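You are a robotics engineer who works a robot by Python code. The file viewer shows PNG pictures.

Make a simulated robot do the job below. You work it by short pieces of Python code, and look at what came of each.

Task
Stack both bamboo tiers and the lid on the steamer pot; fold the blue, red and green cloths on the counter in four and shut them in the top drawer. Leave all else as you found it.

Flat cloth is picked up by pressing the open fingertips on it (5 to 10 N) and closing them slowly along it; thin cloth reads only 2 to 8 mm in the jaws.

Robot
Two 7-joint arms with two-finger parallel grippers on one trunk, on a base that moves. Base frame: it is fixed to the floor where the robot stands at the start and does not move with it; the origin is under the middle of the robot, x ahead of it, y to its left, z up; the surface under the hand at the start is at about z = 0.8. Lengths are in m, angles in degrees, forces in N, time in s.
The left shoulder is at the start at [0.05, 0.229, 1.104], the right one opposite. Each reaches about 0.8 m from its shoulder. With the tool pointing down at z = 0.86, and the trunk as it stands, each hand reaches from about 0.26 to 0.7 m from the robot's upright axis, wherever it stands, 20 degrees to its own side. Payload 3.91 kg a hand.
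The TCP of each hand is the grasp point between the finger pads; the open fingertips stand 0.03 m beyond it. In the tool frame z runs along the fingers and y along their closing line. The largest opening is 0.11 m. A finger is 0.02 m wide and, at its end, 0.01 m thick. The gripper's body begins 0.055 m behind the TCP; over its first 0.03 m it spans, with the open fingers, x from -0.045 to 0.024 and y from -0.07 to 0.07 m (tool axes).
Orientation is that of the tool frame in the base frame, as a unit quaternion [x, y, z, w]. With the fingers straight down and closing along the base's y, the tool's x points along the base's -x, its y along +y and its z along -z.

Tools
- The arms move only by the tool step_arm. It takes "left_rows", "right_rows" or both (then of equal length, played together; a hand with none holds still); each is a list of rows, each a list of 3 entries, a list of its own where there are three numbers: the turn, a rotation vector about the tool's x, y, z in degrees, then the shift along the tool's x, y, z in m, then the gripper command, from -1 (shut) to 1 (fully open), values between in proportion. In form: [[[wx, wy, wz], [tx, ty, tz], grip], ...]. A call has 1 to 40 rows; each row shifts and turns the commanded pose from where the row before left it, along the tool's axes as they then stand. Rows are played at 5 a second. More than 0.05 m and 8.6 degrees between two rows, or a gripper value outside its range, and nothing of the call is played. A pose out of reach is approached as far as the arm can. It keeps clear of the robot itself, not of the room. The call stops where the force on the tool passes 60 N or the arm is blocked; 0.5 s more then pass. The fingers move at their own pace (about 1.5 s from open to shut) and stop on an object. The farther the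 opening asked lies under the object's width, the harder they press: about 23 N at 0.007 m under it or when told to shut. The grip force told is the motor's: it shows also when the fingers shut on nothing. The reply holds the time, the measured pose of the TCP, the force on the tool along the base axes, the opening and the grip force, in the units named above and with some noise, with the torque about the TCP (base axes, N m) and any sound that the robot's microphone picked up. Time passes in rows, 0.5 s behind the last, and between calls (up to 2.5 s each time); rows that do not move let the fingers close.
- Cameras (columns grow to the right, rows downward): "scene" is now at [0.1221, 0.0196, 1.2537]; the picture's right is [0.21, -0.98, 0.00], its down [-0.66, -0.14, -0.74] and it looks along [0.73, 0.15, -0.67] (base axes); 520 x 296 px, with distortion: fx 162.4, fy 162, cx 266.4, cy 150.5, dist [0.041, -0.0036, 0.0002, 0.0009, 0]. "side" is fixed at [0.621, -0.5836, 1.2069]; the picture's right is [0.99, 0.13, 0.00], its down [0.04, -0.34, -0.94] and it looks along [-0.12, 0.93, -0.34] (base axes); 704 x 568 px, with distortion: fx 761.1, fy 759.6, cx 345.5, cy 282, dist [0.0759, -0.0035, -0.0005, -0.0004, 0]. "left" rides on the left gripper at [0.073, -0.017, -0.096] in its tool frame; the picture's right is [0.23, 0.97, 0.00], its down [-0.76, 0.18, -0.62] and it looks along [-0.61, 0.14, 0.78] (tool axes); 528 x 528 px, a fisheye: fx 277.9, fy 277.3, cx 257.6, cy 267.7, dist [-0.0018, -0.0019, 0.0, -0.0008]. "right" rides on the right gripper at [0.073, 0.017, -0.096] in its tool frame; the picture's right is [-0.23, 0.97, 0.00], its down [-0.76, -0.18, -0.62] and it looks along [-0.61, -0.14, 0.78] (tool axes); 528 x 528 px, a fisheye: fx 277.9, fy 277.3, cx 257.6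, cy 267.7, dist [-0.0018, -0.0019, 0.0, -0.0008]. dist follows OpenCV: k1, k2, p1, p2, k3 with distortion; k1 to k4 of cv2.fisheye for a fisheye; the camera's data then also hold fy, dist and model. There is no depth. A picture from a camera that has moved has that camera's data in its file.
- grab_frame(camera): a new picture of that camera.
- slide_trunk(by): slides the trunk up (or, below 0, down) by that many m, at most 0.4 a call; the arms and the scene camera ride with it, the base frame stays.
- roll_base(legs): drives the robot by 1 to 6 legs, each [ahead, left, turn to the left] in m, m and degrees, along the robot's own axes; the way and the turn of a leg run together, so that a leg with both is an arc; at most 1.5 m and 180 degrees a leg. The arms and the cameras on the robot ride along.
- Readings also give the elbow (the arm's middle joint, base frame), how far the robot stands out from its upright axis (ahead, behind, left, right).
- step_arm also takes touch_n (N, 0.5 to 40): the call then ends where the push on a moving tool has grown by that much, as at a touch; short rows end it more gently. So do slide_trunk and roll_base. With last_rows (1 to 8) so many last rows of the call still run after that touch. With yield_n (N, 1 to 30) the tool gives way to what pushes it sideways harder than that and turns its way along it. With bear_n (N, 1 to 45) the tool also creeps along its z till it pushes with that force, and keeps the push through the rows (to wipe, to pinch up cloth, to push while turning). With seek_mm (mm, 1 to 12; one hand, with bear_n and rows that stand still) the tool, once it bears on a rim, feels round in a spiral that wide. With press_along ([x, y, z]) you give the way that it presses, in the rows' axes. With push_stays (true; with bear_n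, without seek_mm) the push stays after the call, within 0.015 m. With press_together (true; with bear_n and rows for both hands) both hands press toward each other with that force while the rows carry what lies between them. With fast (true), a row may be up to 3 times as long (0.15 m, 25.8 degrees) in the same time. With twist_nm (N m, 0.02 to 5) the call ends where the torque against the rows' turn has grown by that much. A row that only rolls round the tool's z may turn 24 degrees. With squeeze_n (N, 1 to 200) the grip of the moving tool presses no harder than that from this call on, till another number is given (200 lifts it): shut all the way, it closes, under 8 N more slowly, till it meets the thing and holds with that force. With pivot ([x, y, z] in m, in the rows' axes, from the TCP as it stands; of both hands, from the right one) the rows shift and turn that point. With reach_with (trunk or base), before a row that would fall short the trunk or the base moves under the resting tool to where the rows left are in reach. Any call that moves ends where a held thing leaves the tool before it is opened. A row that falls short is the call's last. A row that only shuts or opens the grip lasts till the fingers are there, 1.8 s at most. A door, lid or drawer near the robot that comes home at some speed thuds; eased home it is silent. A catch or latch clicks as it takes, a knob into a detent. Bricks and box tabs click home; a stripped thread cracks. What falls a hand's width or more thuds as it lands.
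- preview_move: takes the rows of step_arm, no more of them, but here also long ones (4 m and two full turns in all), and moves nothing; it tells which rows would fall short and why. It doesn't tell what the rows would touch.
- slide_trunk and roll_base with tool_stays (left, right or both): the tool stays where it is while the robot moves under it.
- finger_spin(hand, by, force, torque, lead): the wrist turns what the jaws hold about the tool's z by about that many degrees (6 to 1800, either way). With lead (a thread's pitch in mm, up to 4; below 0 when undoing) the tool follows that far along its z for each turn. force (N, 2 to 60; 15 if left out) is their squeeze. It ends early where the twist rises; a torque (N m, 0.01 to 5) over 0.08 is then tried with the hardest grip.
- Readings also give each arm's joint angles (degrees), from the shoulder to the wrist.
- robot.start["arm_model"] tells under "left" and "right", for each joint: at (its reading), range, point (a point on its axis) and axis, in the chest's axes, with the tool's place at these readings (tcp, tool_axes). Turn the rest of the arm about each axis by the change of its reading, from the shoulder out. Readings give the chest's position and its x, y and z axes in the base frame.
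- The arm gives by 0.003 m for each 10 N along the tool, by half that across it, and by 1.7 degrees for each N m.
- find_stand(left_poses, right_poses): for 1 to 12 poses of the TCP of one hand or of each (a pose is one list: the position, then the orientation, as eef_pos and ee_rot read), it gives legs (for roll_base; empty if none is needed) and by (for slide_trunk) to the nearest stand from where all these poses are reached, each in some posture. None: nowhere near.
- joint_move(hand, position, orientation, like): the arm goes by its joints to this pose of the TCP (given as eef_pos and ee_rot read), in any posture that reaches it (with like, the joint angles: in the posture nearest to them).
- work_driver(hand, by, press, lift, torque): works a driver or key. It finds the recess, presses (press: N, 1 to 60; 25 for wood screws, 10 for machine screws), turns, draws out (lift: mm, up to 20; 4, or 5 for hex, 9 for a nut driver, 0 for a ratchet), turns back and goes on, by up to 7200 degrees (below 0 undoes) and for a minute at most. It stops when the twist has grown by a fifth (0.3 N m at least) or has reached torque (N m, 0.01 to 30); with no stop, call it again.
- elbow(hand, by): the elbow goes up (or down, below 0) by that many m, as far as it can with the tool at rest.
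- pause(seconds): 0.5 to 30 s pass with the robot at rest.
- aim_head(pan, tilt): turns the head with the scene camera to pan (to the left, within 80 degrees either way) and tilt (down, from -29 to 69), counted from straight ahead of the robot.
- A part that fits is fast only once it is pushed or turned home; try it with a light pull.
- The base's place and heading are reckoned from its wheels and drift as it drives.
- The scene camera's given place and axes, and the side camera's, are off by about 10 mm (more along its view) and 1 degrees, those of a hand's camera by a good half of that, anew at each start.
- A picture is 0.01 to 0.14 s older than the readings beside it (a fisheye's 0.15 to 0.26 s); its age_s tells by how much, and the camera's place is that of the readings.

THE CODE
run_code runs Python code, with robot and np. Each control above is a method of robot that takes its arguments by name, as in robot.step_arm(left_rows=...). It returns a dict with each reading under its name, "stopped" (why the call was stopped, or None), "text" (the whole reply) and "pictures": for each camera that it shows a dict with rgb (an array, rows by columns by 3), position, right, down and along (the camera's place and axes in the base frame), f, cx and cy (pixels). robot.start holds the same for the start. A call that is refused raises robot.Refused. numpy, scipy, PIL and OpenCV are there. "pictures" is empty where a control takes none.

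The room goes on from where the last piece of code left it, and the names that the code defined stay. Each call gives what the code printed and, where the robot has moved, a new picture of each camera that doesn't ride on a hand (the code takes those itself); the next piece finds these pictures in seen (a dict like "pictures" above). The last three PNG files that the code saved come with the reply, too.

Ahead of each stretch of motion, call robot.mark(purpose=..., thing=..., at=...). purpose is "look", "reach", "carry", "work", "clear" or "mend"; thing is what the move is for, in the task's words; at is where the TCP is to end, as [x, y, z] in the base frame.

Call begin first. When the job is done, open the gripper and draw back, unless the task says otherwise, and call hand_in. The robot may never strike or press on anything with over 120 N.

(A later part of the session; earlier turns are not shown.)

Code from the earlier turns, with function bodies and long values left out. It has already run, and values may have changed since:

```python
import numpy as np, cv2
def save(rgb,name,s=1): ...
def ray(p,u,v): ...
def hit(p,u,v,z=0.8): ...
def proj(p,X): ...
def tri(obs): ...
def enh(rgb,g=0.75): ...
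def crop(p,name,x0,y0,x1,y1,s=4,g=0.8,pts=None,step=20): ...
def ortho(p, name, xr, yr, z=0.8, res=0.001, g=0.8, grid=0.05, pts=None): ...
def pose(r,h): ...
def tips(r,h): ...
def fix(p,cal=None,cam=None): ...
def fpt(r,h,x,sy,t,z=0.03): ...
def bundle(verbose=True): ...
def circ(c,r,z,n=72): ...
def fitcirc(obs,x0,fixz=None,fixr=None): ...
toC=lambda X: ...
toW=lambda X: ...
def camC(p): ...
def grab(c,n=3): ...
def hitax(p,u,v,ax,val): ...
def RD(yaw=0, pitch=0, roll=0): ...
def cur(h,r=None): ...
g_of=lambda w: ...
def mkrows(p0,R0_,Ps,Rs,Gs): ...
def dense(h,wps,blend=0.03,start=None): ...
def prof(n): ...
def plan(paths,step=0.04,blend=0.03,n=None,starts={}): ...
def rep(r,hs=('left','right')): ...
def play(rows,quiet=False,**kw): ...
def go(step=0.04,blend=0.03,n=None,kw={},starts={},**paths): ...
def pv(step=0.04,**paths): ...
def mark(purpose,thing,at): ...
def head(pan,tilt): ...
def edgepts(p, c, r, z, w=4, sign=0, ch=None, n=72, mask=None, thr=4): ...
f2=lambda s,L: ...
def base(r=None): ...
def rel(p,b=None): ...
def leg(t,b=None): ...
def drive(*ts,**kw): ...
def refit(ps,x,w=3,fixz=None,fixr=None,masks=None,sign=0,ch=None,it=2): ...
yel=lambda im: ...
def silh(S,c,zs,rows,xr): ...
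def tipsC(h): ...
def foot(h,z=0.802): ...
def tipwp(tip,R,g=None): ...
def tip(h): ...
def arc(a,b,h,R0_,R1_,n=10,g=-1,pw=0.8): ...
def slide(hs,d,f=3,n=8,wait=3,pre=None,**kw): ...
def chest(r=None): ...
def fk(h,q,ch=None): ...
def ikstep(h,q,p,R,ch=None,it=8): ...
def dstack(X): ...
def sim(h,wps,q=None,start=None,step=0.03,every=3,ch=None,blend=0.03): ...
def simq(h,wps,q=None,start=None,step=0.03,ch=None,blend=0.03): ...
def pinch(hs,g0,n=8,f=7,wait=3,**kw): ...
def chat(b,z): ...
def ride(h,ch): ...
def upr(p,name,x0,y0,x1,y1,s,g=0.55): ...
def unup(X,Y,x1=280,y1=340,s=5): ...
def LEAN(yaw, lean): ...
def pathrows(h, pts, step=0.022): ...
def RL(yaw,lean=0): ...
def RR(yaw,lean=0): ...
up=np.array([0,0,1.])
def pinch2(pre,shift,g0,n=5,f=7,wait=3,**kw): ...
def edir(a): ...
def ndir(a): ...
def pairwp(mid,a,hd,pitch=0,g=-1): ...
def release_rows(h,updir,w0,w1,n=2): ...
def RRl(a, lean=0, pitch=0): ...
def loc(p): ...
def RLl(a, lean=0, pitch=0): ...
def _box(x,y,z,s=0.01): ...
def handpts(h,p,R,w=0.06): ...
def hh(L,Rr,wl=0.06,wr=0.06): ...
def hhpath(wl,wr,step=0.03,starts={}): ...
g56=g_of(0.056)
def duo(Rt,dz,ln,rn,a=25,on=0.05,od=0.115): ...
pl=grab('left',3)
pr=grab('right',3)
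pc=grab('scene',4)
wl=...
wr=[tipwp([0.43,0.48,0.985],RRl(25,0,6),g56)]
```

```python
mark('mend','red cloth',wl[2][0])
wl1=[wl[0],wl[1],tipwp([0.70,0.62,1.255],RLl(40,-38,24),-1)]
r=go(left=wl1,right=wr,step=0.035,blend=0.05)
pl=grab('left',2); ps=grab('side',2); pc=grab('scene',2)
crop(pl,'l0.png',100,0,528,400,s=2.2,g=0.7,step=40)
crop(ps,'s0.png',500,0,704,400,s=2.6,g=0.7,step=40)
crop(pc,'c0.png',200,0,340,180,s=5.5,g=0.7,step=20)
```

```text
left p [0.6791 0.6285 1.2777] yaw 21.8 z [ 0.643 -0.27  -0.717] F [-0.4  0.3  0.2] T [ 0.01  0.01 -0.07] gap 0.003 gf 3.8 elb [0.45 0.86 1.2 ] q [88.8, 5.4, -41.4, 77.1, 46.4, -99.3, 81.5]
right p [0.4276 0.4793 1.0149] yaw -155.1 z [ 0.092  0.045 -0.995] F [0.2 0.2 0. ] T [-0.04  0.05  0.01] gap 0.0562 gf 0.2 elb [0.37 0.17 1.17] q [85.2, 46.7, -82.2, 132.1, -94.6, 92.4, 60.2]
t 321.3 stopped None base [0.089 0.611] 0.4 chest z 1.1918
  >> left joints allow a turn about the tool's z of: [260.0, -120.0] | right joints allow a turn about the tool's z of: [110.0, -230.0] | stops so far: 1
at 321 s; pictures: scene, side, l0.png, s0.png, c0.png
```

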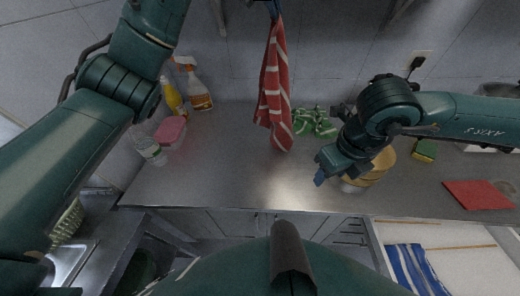

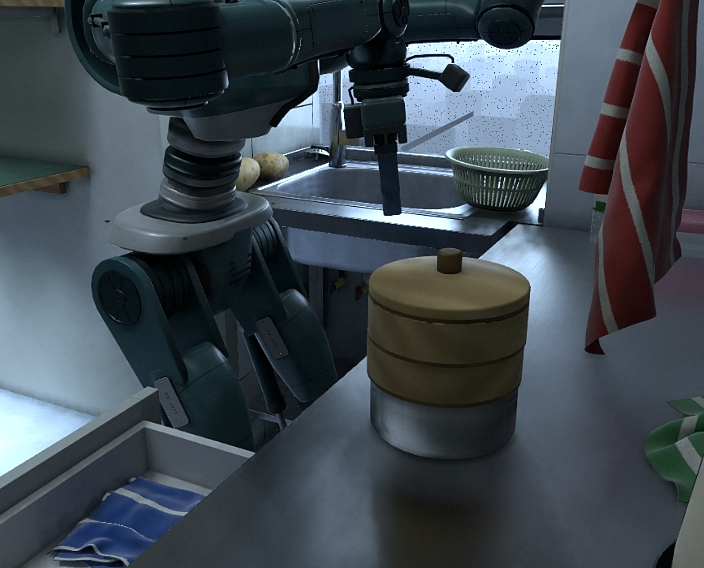

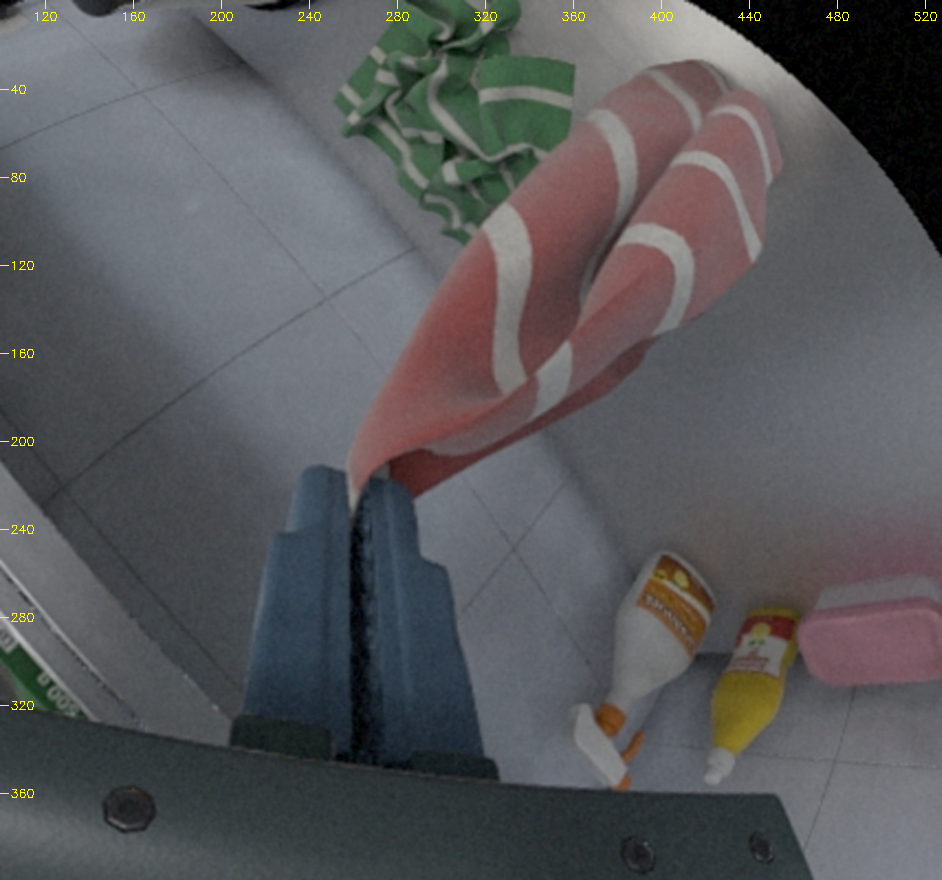

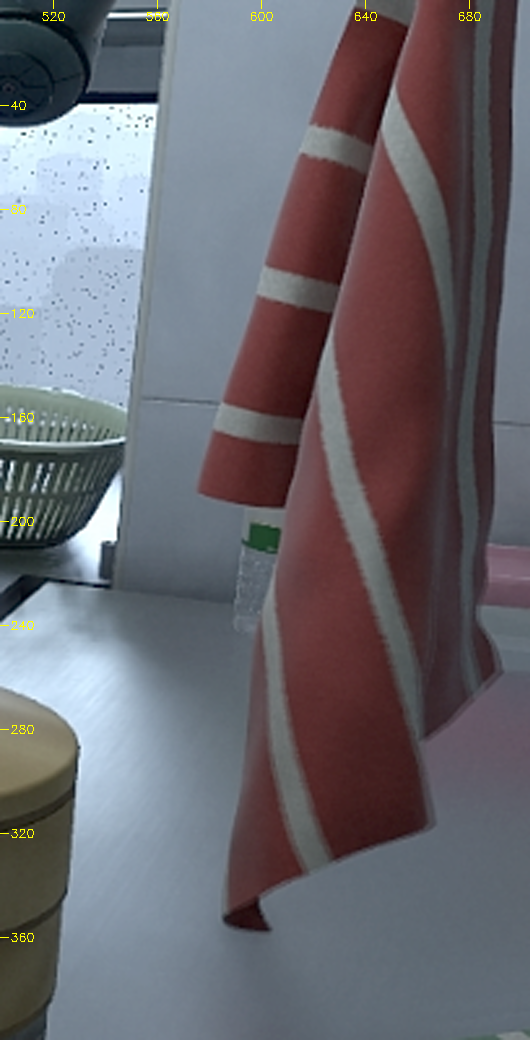

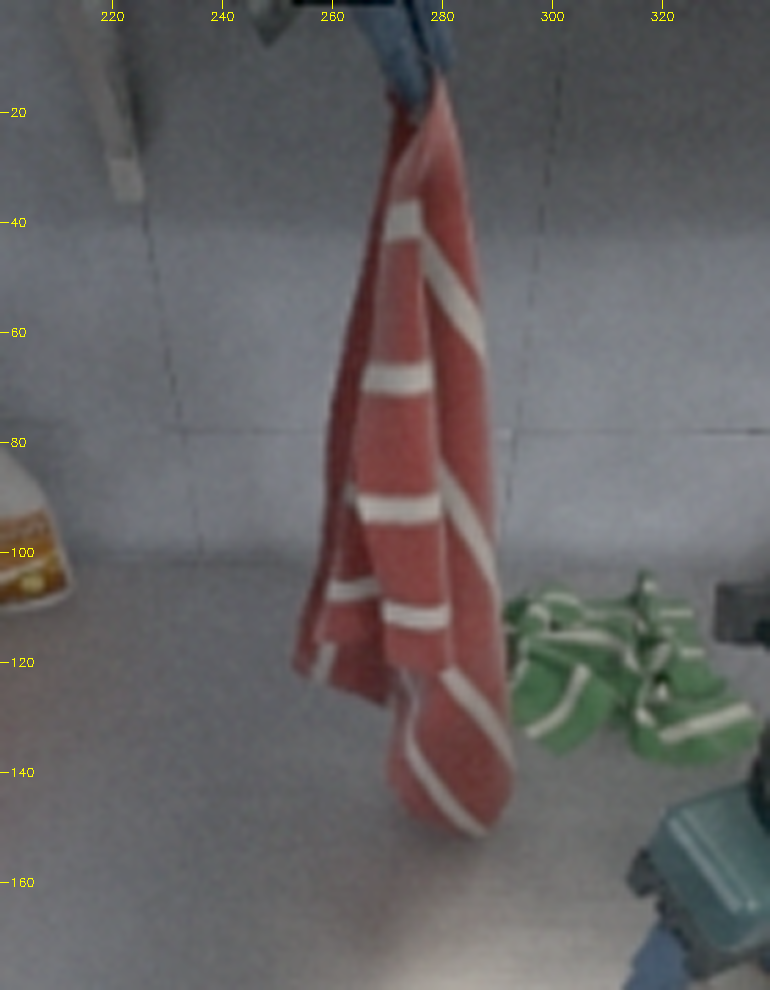

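```python
print('C',tri([(pc,253,121),(ps,692,258)]),'Bp',tri([(pc,287,151),(ps,600,355)]),tip('left'))
wl=[tipwp([0.65,0.545,1.255],RLl(28,-38,24),-1),tipwp([0.635,0.555,1.19],RLl(22,-36,20),-1),tipwp([0.61,0.66,1.115],RLl(15,-30,16),-1),tipwp([0.575,0.79,1.04],RLl(10,-22,14),-1),tipwp([0.545,0.895,0.975],RLl(8,-16,12),-1)]
print(hhpath(wl,None,0.04)); rp=pv(left=wl,step=0.03); sim('left',wl,every=3,step=0.04);
```

```text
C (array([0.75181914, 0.70351796, 0.89950123]), [array([-0.2, -1. ]), array([-2.5,  2.3])]) Bp (array([0.67224087, 0.55685467, 0.80610343]), [array([-0.5, -1.5]), array([-5. ,  2.9])]) [0.69837708 0.62044506 1.25618282]
[0.157, 0.14, 0.116, 0.097, 0.085, 0.093, 0.115, 0.138, 0.155, 0.178, 0.206, 0.235, 0.26, 0.283, 0.3, 0.309]
21 rows: every row is in reach
3 [0.638 0.567 1.272] elb [0.45 0.83 1.19] q [ 88   0 -42  81  50 -99  80] err 0.000 arm-stack 0.419 hand-stack 0.334
6 [0.613 0.606 1.186] elb [0.44 0.88 1.12] q [  74    9  -40   94   57 -101   76] err 0.000 arm-stack 0.405 hand-stack 0.279
9 [0.591 0.704 1.122] elb [0.4  0.96 1.08] q [  63   24  -36  105   64 -103   67] err 0.000 arm-stack 0.436 hand-stack 0.315
12 [0.565 0.804 1.064] elb [0.34 1.03 1.05] q [  52   40  -30  112   70 -103   56] err 0.000 arm-stack 0.478 hand-stack 0.384
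15 [0.541 0.891 1.01 ] elb [0.27 1.09 1.05] q [ 38  53 -24 113  73 -98  45] err 0.000 arm-stack 0.523 hand-stack 0.442
16 [0.538 0.902 1.003] elb [0.26 1.09 1.05] q [ 37  55 -23 113  73 -97  43] err 0.000 arm-stack 0.530 hand-stack 0.450
left min arm-stack 0.399 hand-stack 0.279 max err 0.000
at 324 s; pictures: scene, side
```

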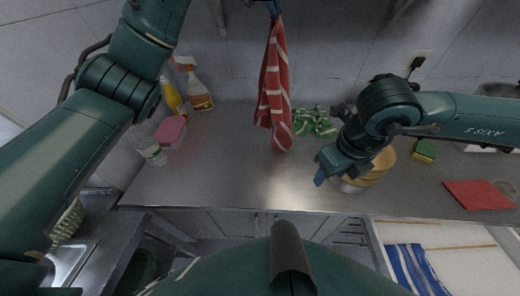

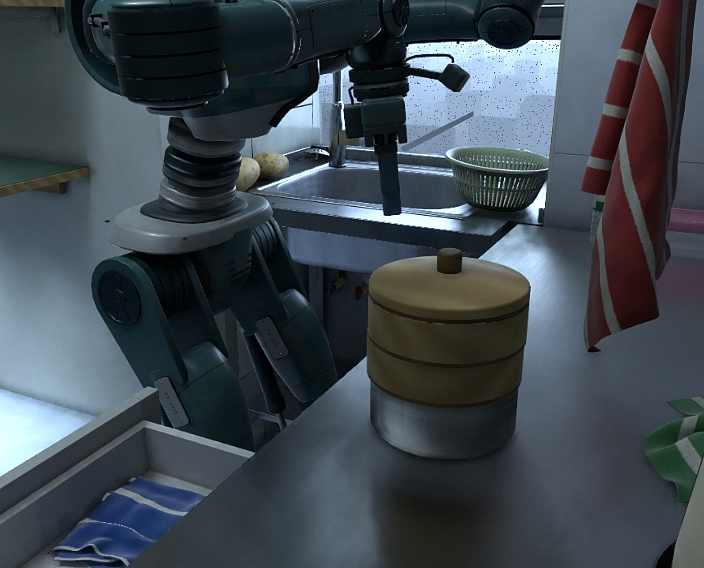

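```python
wl=[tipwp([0.615,0.59,1.26],RLl(5,-32,32),-1),tipwp([0.597,0.603,1.19],RLl(3,-30,28),-1),tipwp([0.575,0.655,1.135],RLl(5,-27,24),-1),tipwp([0.535,0.74,1.06],RLl(10,-22,20),-1),tipwp([0.495,0.83,0.975],RLl(15,-18,14),-1)]
print(hhpath(wl,None,0.04)); rp=pv(left=wl,step=0.025); sim('left',wl,every=4,step=0.04)
if 'every row' in rp['text']:
    mark('mend','red cloth',wl[-1][0])
    r=go(left=wl,step=0.025,blend=0.03)
    pl=grab('left',2); ps=grab('side',2); pc=grab('scene',4); pr=grab('right',3)
    crop(pl,'l0.png',0,0,528,400,s=2,g=0.7,step=40)
    crop(ps,'s0.png',450,130,704,400,s=3.6,g=0.7,step=20)
    ortho(pc,'o1.png',(0.40,0.80),(0.45,1.0),z=0.803,res=0.0006,grid=0.05);
```

```text
[0.164, 0.158, 0.149, 0.142, 0.139, 0.135, 0.12, 0.101, 0.102, 0.116, 0.135, 0.159, 0.173, 0.191, 0.211, 0.225, 0.232]
26 rows: every row is in reach
4 [0.63  0.614 1.28 ] elb [0.45 0.87 1.19] q [  87    8  -39   87   56 -100   69] err 0.000 arm-stack 0.454 hand-stack 0.362
8 [0.581 0.627 1.205] elb [0.44 0.91 1.13] q [  75   14  -39  102   63 -102   63] err 0.000 arm-stack 0.435 hand-stack 0.301
12 [0.533 0.73  1.103] elb [0.37 1.   1.06] q [  58   32  -35  121   65 -106   69] err 0.000 arm-stack 0.443 hand-stack 0.331
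16 [0.49  0.828 1.011] elb [0.27 1.08 1.04] q [ 35  51 -26 130  67 -98  66] err 0.000 arm-stack 0.473 hand-stack 0.387
17 [0.486 0.837 1.003] elb [0.26 1.09 1.04] q [ 33  53 -25 130  67 -97  65] err 0.000 arm-stack 0.477 hand-stack 0.393
left min arm-stack 0.435 hand-stack 0.298 max err 0.000
left p [0.4848 0.8361 1.0031] yaw 10.6 z [ 0.3   -0.238 -0.924] F [-0.3 -0.1  0. ] T [ 0.01 -0.04  0.  ] gap 0.003 gf 4.0 elb [0.26 1.11 1.08] q [41.7, 60.4, -36.8, 130.4, 71.4, -89.0, 68.7]
t 330.9 stopped None base [0.089 0.611] 0.4 chest z 1.1892
  >> left joints allow a turn about the tool's z of: [240.0, -110.0] | stops so far: 1
at 331 s; pictures: scene, side, l0.png, s0.png, o1.png
```

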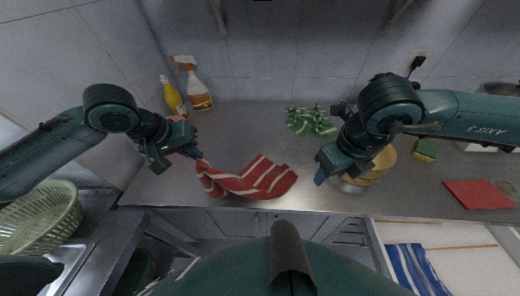

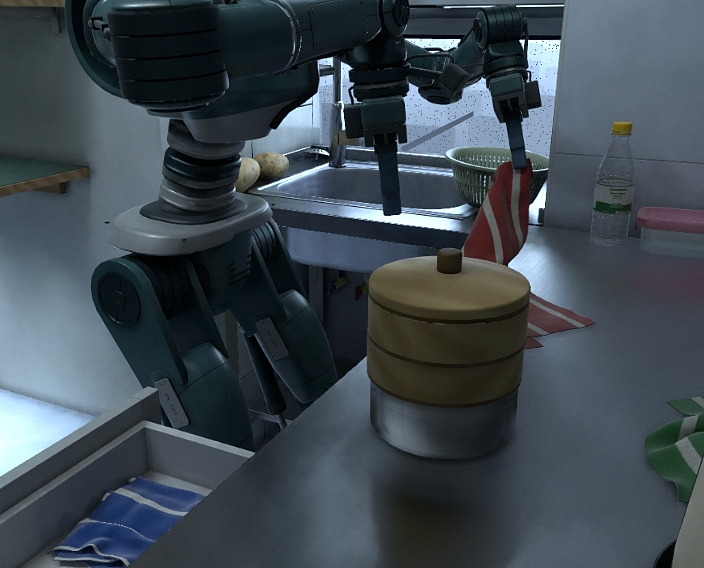

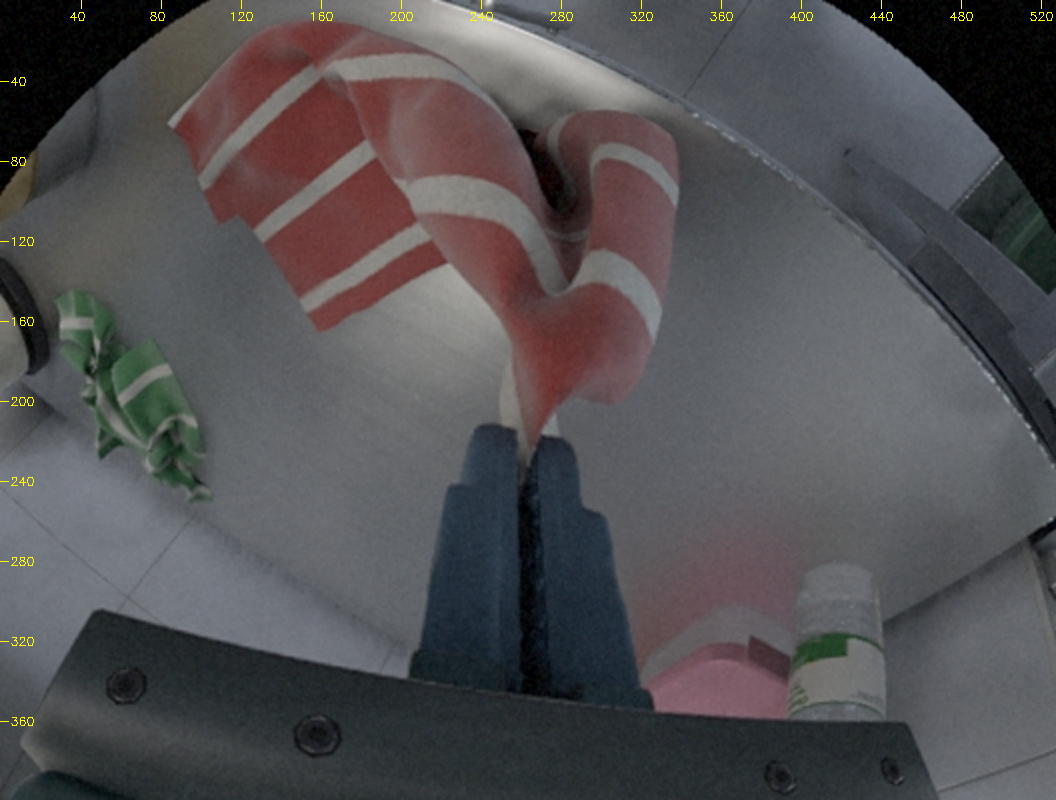

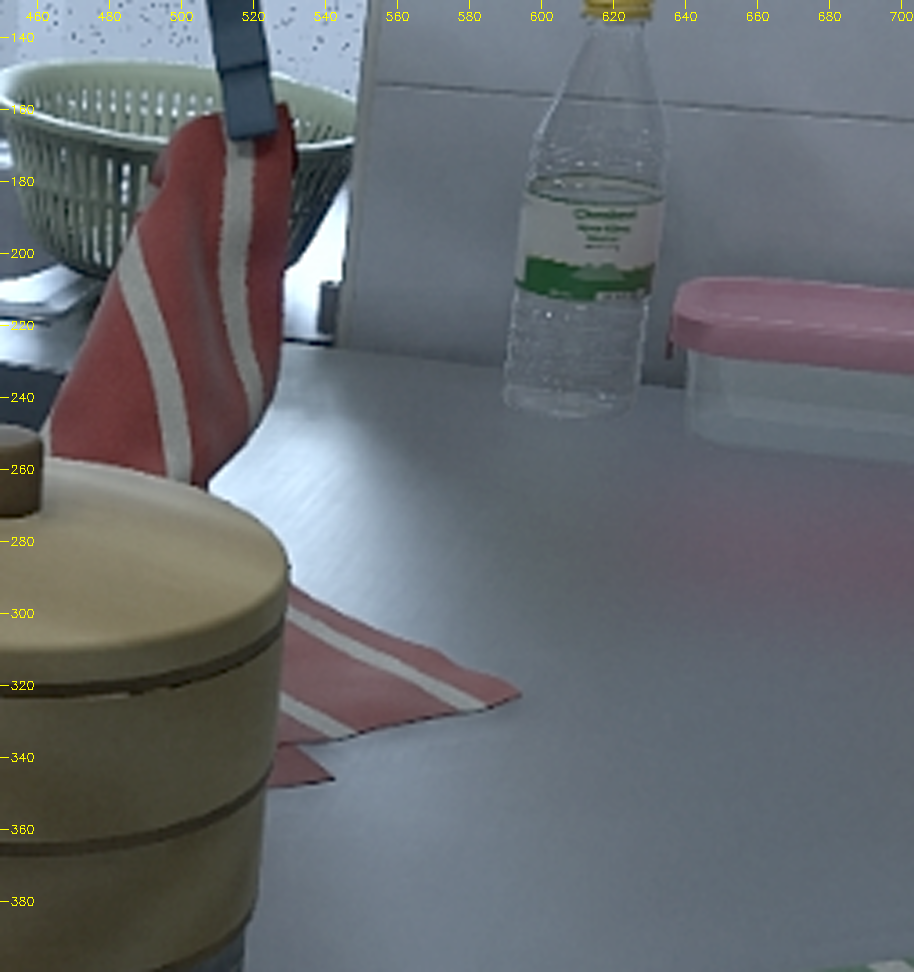

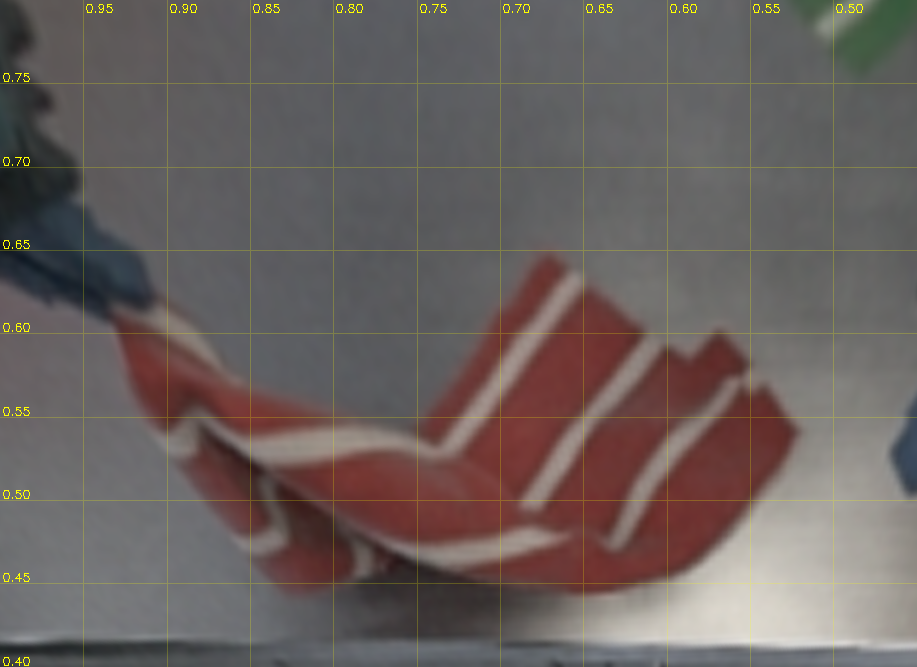

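```python
print(hit(ps,594,322,0.802),hit(pl,160,165,0.802),hit(pl,225,131,0.802))
Cn=np.array([0.646,0.668,0]); aC=52
PC=Cn+0.041*edir(aC)-0.014*ndir(aC)
wr=[tipwp([0.54,0.60,0.93],RRl(42,0,2),g56),tipwp(PC+up*0.85,RRl(aC),g56),tipwp(PC+up*0.818,RRl(aC),g56)]
print(hhpath(None,wr)); rp=pv(right=wr); sim('right',wr,every=0)
mark('mend','red cloth',wr[-1][0])
r=go(right=wr,step=0.035,blend=0.03)
pr=grab('right',4)
ortho(pr,'o0.png',(0.48,0.72),(0.54,0.80),z=0.801,res=0.0003,grid=0.02,pts=foot('right'));
```

```text
[0.64957147 0.68194431 0.802     ] [0.64862977 0.67242579 0.802     ] [0.5539021  0.74425747 0.802     ]
[0.224, 0.21, 0.19, 0.171, 0.153, 0.138, 0.124, 0.108, 0.094, 0.082, 0.073, 0.07, 0.073, 0.076]
11 rows: every row is in reach
right min arm-stack 0.095 hand-stack 0.100 max err 0.000
right p [0.6049 0.6819 0.8477] yaw -128.0 z [-0.    -0.003 -1.   ] F [-0.1  0.5  0.1] T [-0.08  0.    0.01] gap 0.0562 gf 0.2 elb [0.43 0.45 1.1 ] q [73.3, -7.2, -92.7, 48.5, -102.3, 78.8, 5.5]
t 333.7 stopped None base [0.089 0.611] 0.4 chest z 1.1892
  >> right joints allow a turn about the tool's z of: [170.0, -170.0] | stops so far: 1
at 334 s; pictures: scene, side, o0.png
```

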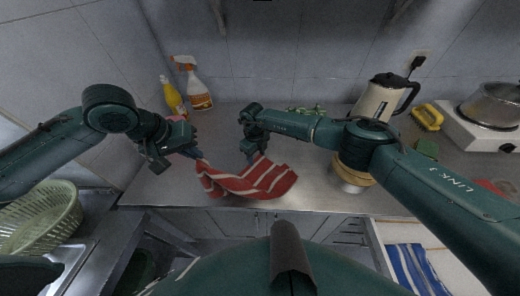

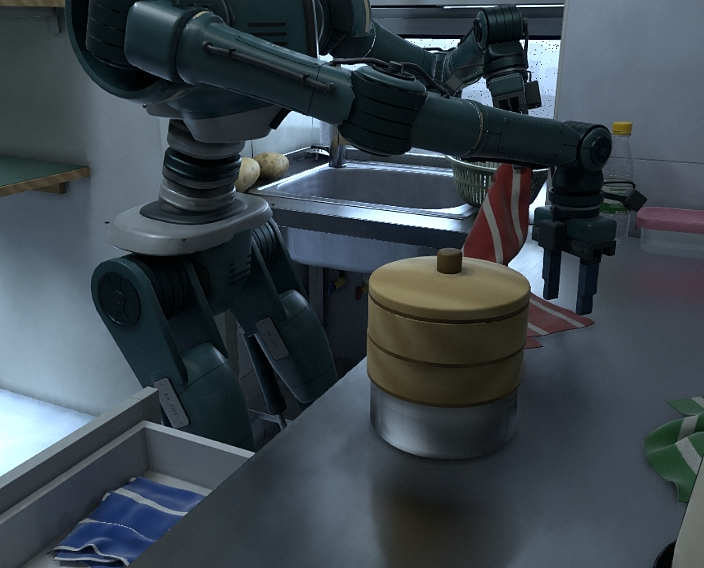

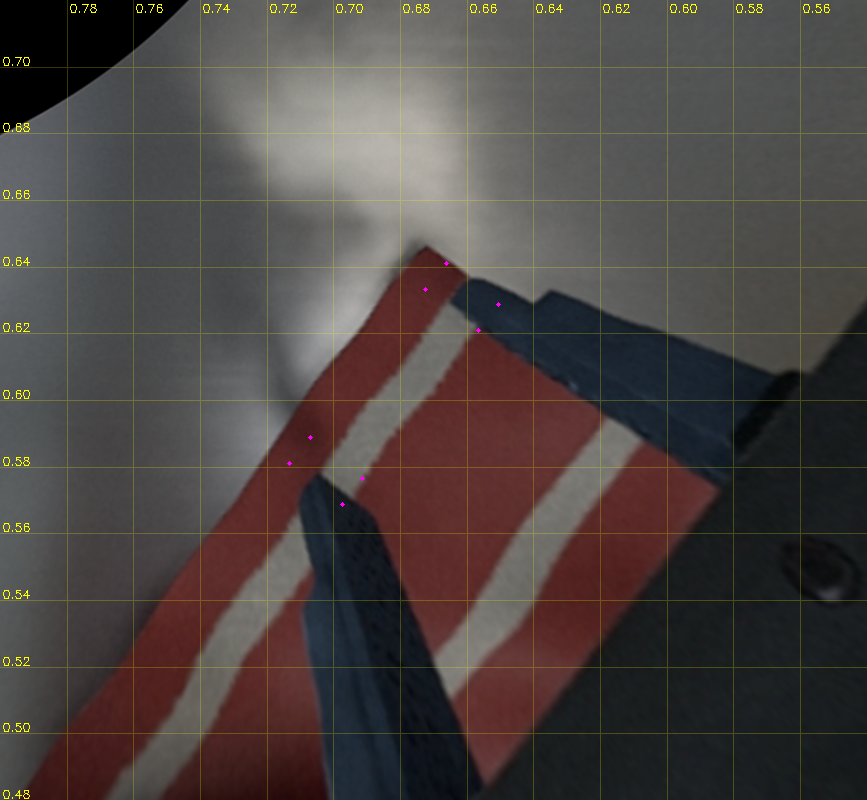

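```python
mark('mend','red cloth',[0.602,0.687,0.832])
r=pinch2({'right':0.006*edir(aC)+0.002*ndir(aC)-0.011*up},{},0.056,n=5,wait=3)
pr=grab('right',3)
crop(pr,'r0.png',60,40,460,340,s=2.2,g=0.7,step=40)
wl=[tipwp([0.49,0.86,1.02],RLl(10,-18,12),-1),tipwp([0.465,0.885,1.095],RLl(2,-20,16),-1)]
wr=[tipwp([0.585,0.672,0.90],RRl(40,4,4),-1),tipwp([0.51,0.63,1.04],RRl(15,14,12),-1),tipwp([0.478,0.607,1.095],RRl(2,18,16),-1)]
print(hhpath(wl,wr)); pv(left=wl,right=wr,step=0.03); sim('right',wr,every=4); sim('left',wl,every=4);
```

```text
right p [0.6011 0.6883 0.8325] yaw -127.8 z [ 0.  0. -1.] F [-0.   0.6  6.2] T [-0.03  0.04  0.01] gap 0.0044 gf 6.1 elb [0.43 0.45 1.09] q [71.7, -8.9, -93.4, 46.0, -102.8, 77.2, 4.8]
t 341.7 stopped None base [0.089 0.611] 0.4 chest z 1.1892
  >> right joints allow a turn about the tool's z of: [170.0, -170.0] | stops so far: 1
[0.076, 0.076, 0.082, 0.092, 0.1, 0.108, 0.118, 0.131, 0.146, 0.162, 0.17, 0.181, 0.189, 0.193]
14 rows: every row is in reach
4 [0.587 0.672 0.915] elb [0.44 0.39 1.13] q [  78    3  -88   68 -100   82   23] err 0.000 arm-stack 0.100 hand-stack 0.180
8 [0.538 0.641 1.012] elb [0.44 0.31 1.16] q [ 83  17 -80  95 -97  85  51] err 0.000 arm-stack 0.126 hand-stack 0.164
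12 [0.484 0.607 1.102] elb [0.42 0.26 1.19] q [ 89  27 -72 116 -95  88  79] err 0.000 arm-stack 0.169 hand-stack 0.212
14 [0.47  0.597 1.122] elb [0.42 0.25 1.2 ] q [ 91  29 -69 120 -94  89  86] err 0.000 arm-stack 0.182 hand-stack 0.228
right min arm-stack 0.092 hand-stack 0.161 max err 0.000
4 [0.474 0.877 1.073] elb [0.24 1.13 1.12] q [ 47  68 -28 127  90 -93  56] err 0.000 arm-stack 0.552 hand-stack 0.462
7 [0.457 0.895 1.122] elb [0.22 1.14 1.14] q [ 49  74 -21 127 100 -94  48] err 0.000 arm-stack 0.600 hand-stack 0.500
left min arm-stack 0.486 hand-stack 0.401 max err 0.000
at 342 s; pictures: scene, side, r0.png
```

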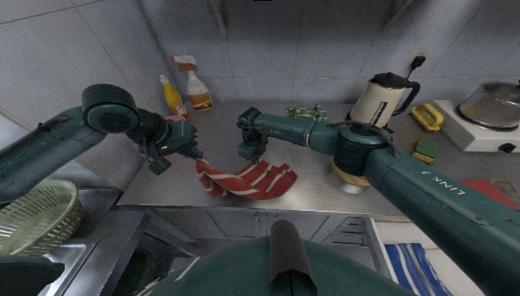

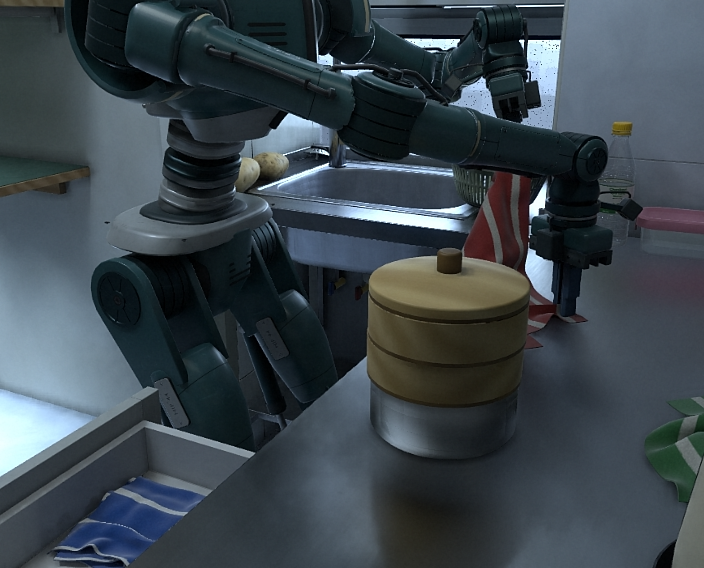

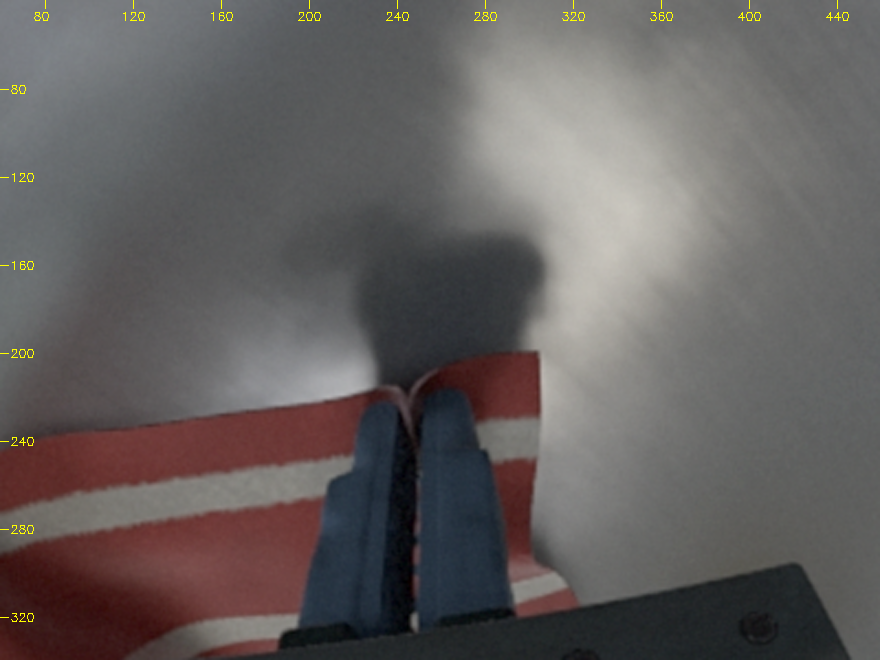

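```python
wl=[tipwp([0.49,0.86,1.02],RLl(10,-18,12),-1),tipwp([0.462,0.892,1.095],RLl(2,-20,16),-1)]
wr=[tipwp([0.585,0.672,0.90],RRl(40,4,4),-1),tipwp([0.51,0.63,1.04],RRl(15,14,12),-1),tipwp([0.47,0.607,1.095],RRl(2,18,16),-1)]
mark('mend','red cloth',wr[-1][0])
r=go(left=wl,right=wr,step=0.028,blend=0.03)
pl=grab('left',1); ps=grab('side',1); pc=grab('scene',2); pr=grab('right',1)
crop(pl,'l0.png',0,0,528,400,s=2,g=0.7,step=40)
crop(pr,'r0.png',0,0,528,400,s=2,g=0.7,step=40)
crop(pc,'c0.png',120,70,330,230,s=5,g=0.7,step=20)
```

```text
left p [0.4547 0.9017 1.1217] yaw -3.6 z [ 0.268 -0.332 -0.905] F [-0.2  0.  -0.3] T [-0.02 -0.04 -0.01] gap 0.003 gf 4.1 elb [0.21 1.14 1.15] q [47.5, 75.9, -19.8, 126.6, 101.5, -93.4, 46.8]
right p [0.4615 0.5966 1.1187] yaw -172.8 z [ 0.252  0.317 -0.914] F [1.  0.4 0. ] T [-0.07  0.15  0.04] gap 0.003 gf 2.2 elb [0.42 0.25 1.2 ] q [90.6, 29.4, -69.3, 122.2, -94.1, 89.6, 87.8]
t 345.1 stopped None base [0.089 0.611] 0.4 chest z 1.1892
  >> left joints allow a turn about the tool's z of: [220.0, -120.0] | right joints allow a turn about the tool's z of: [80.0, -260.0] | stops so far: 1
at 345 s; pictures: scene, side, l0.png, r0.png, c0.png
```

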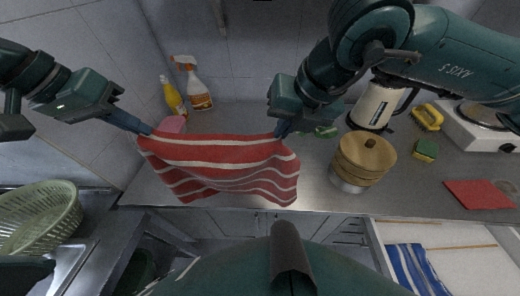

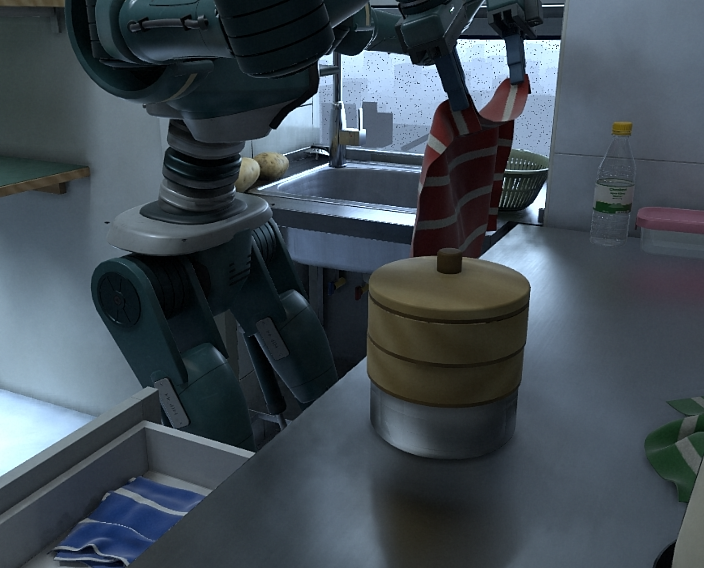

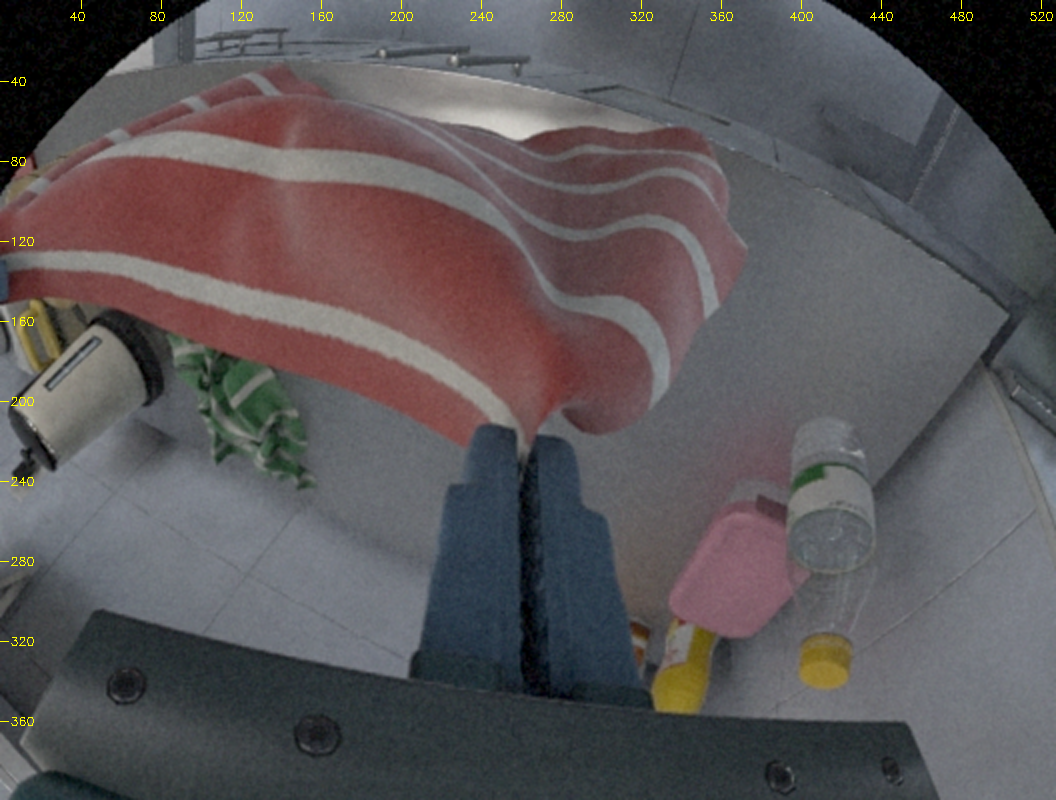

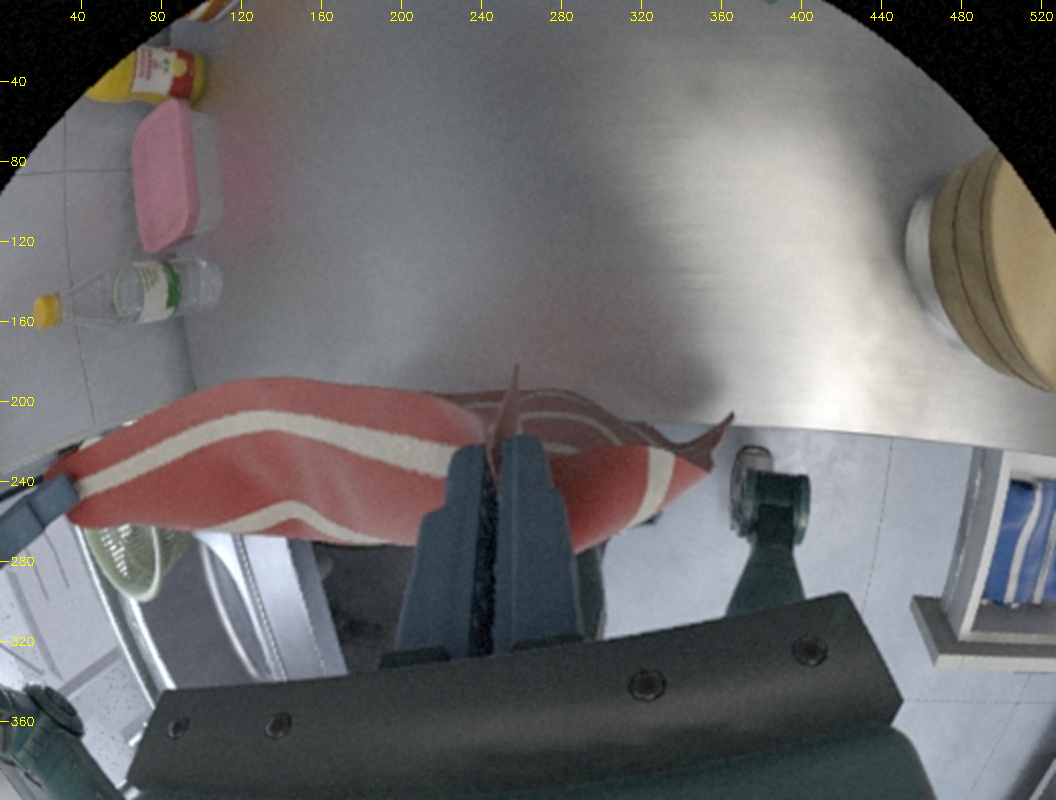

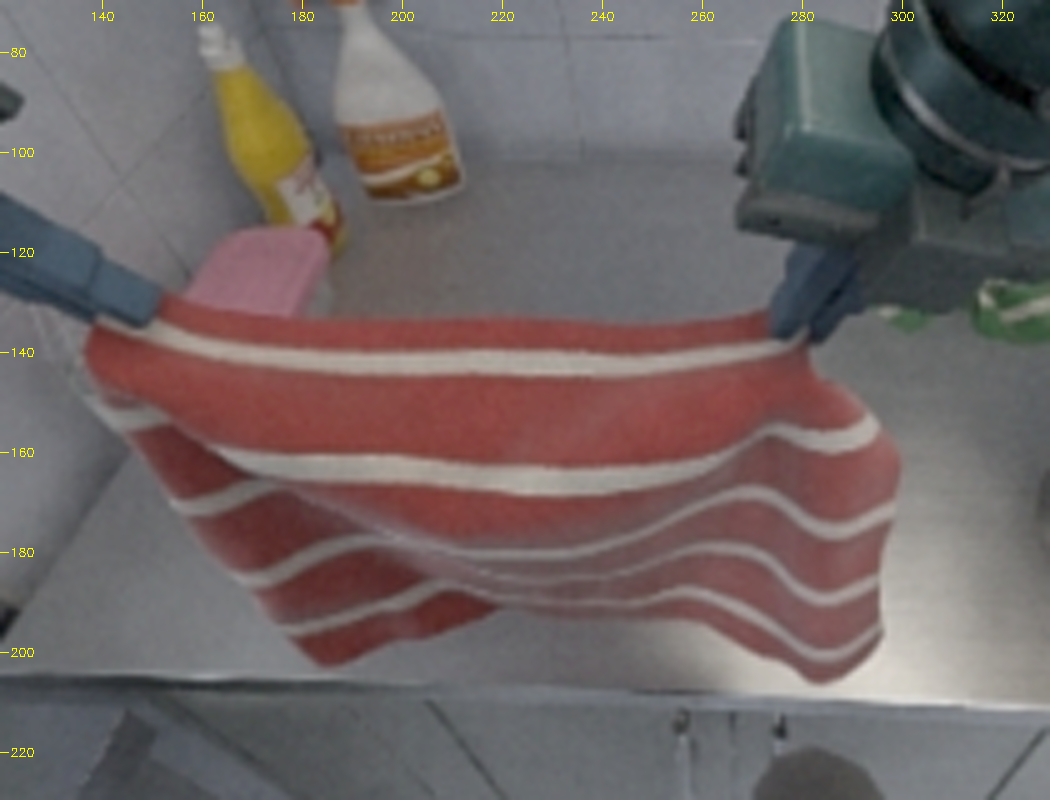

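```python
wl=[tipwp([0.485,0.903,1.095],RLl(0,-10,46),-1)]
wr=[tipwp([0.487,0.606,1.095],RRl(0,8,46),-1)]
pv(left=wl,right=wr,step=0.03); sim('right',wr,every=4); sim('left',wl,every=4)
mark('mend','red cloth',wr[-1][0])
r=go(left=wl,right=wr,step=0.025)
pl=grab('left',2); ps=grab('side',1); pc=grab('scene',3); pr=grab('right',2)
crop(pl,'l0.png',0,0,528,400,s=2,g=0.7,step=40)
crop(pr,'r0.png',0,60,528,460,s=2,g=0.7,step=40)
crop(pc,'c0.png',120,70,330,230,s=5,g=0.7,step=20)
```

```text
8 rows: every row is in reach
4 [0.464 0.599 1.117] elb [0.42 0.27 1.22] q [  95   26  -75  129 -109   93   97] err 0.000 arm-stack 0.193 hand-stack 0.229
8 [0.466 0.602 1.116] elb [0.43 0.29 1.23] q [  98   21  -83  134 -124  100  105] err 0.000 arm-stack 0.199 hand-stack 0.226
right min arm-stack 0.182 hand-stack 0.226 max err 0.000
4 [0.459 0.905 1.119] elb [0.15 1.15 1.2 ] q [ 37  91 -16 136  93 -72  46] err 0.000 arm-stack 0.596 hand-stack 0.505
8 [0.464 0.908 1.116] elb [0.11 1.14 1.27] q [ 30 107 -20 142  78 -47  52] err 0.010 arm-stack 0.587 hand-stack 0.496
left min arm-stack 0.587 hand-stack 0.496 max err 0.010
left p [0.4654 0.9095 1.1164] yaw -7.4 z [ 0.693 -0.18  -0.698] F [-0.4 -0.1 -0.1] T [-0.01 -0.03 -0.03] gap 0.003 gf 3.7 elb [0.11 1.15 1.25] q [38.2, 103.2, -26.3, 143.8, 77.4, -51.7, 52.5]
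right p [0.4658 0.602  1.1164] yaw -174.4 z [ 0.713  0.134 -0.688] F [1.5 1.2 0.3] T [-0.09  0.17 -0.07] gap 0.003 gf 3.1 elb [0.43 0.29 1.23] q [97.6, 21.0, -82.6, 133.9, -124.0, 101.0, 104.7]
t 349.1 stopped None base [0.089 0.611] 0.4 chest z 1.1892
  >> left joints allow a turn about the tool's z of: [260.0, -120.0] | right joints allow a turn about the tool's z of: [80.0, -300.0] | stops so far: 1
at 349 s; pictures: scene, side, l0.png, r0.png, c0.png
```

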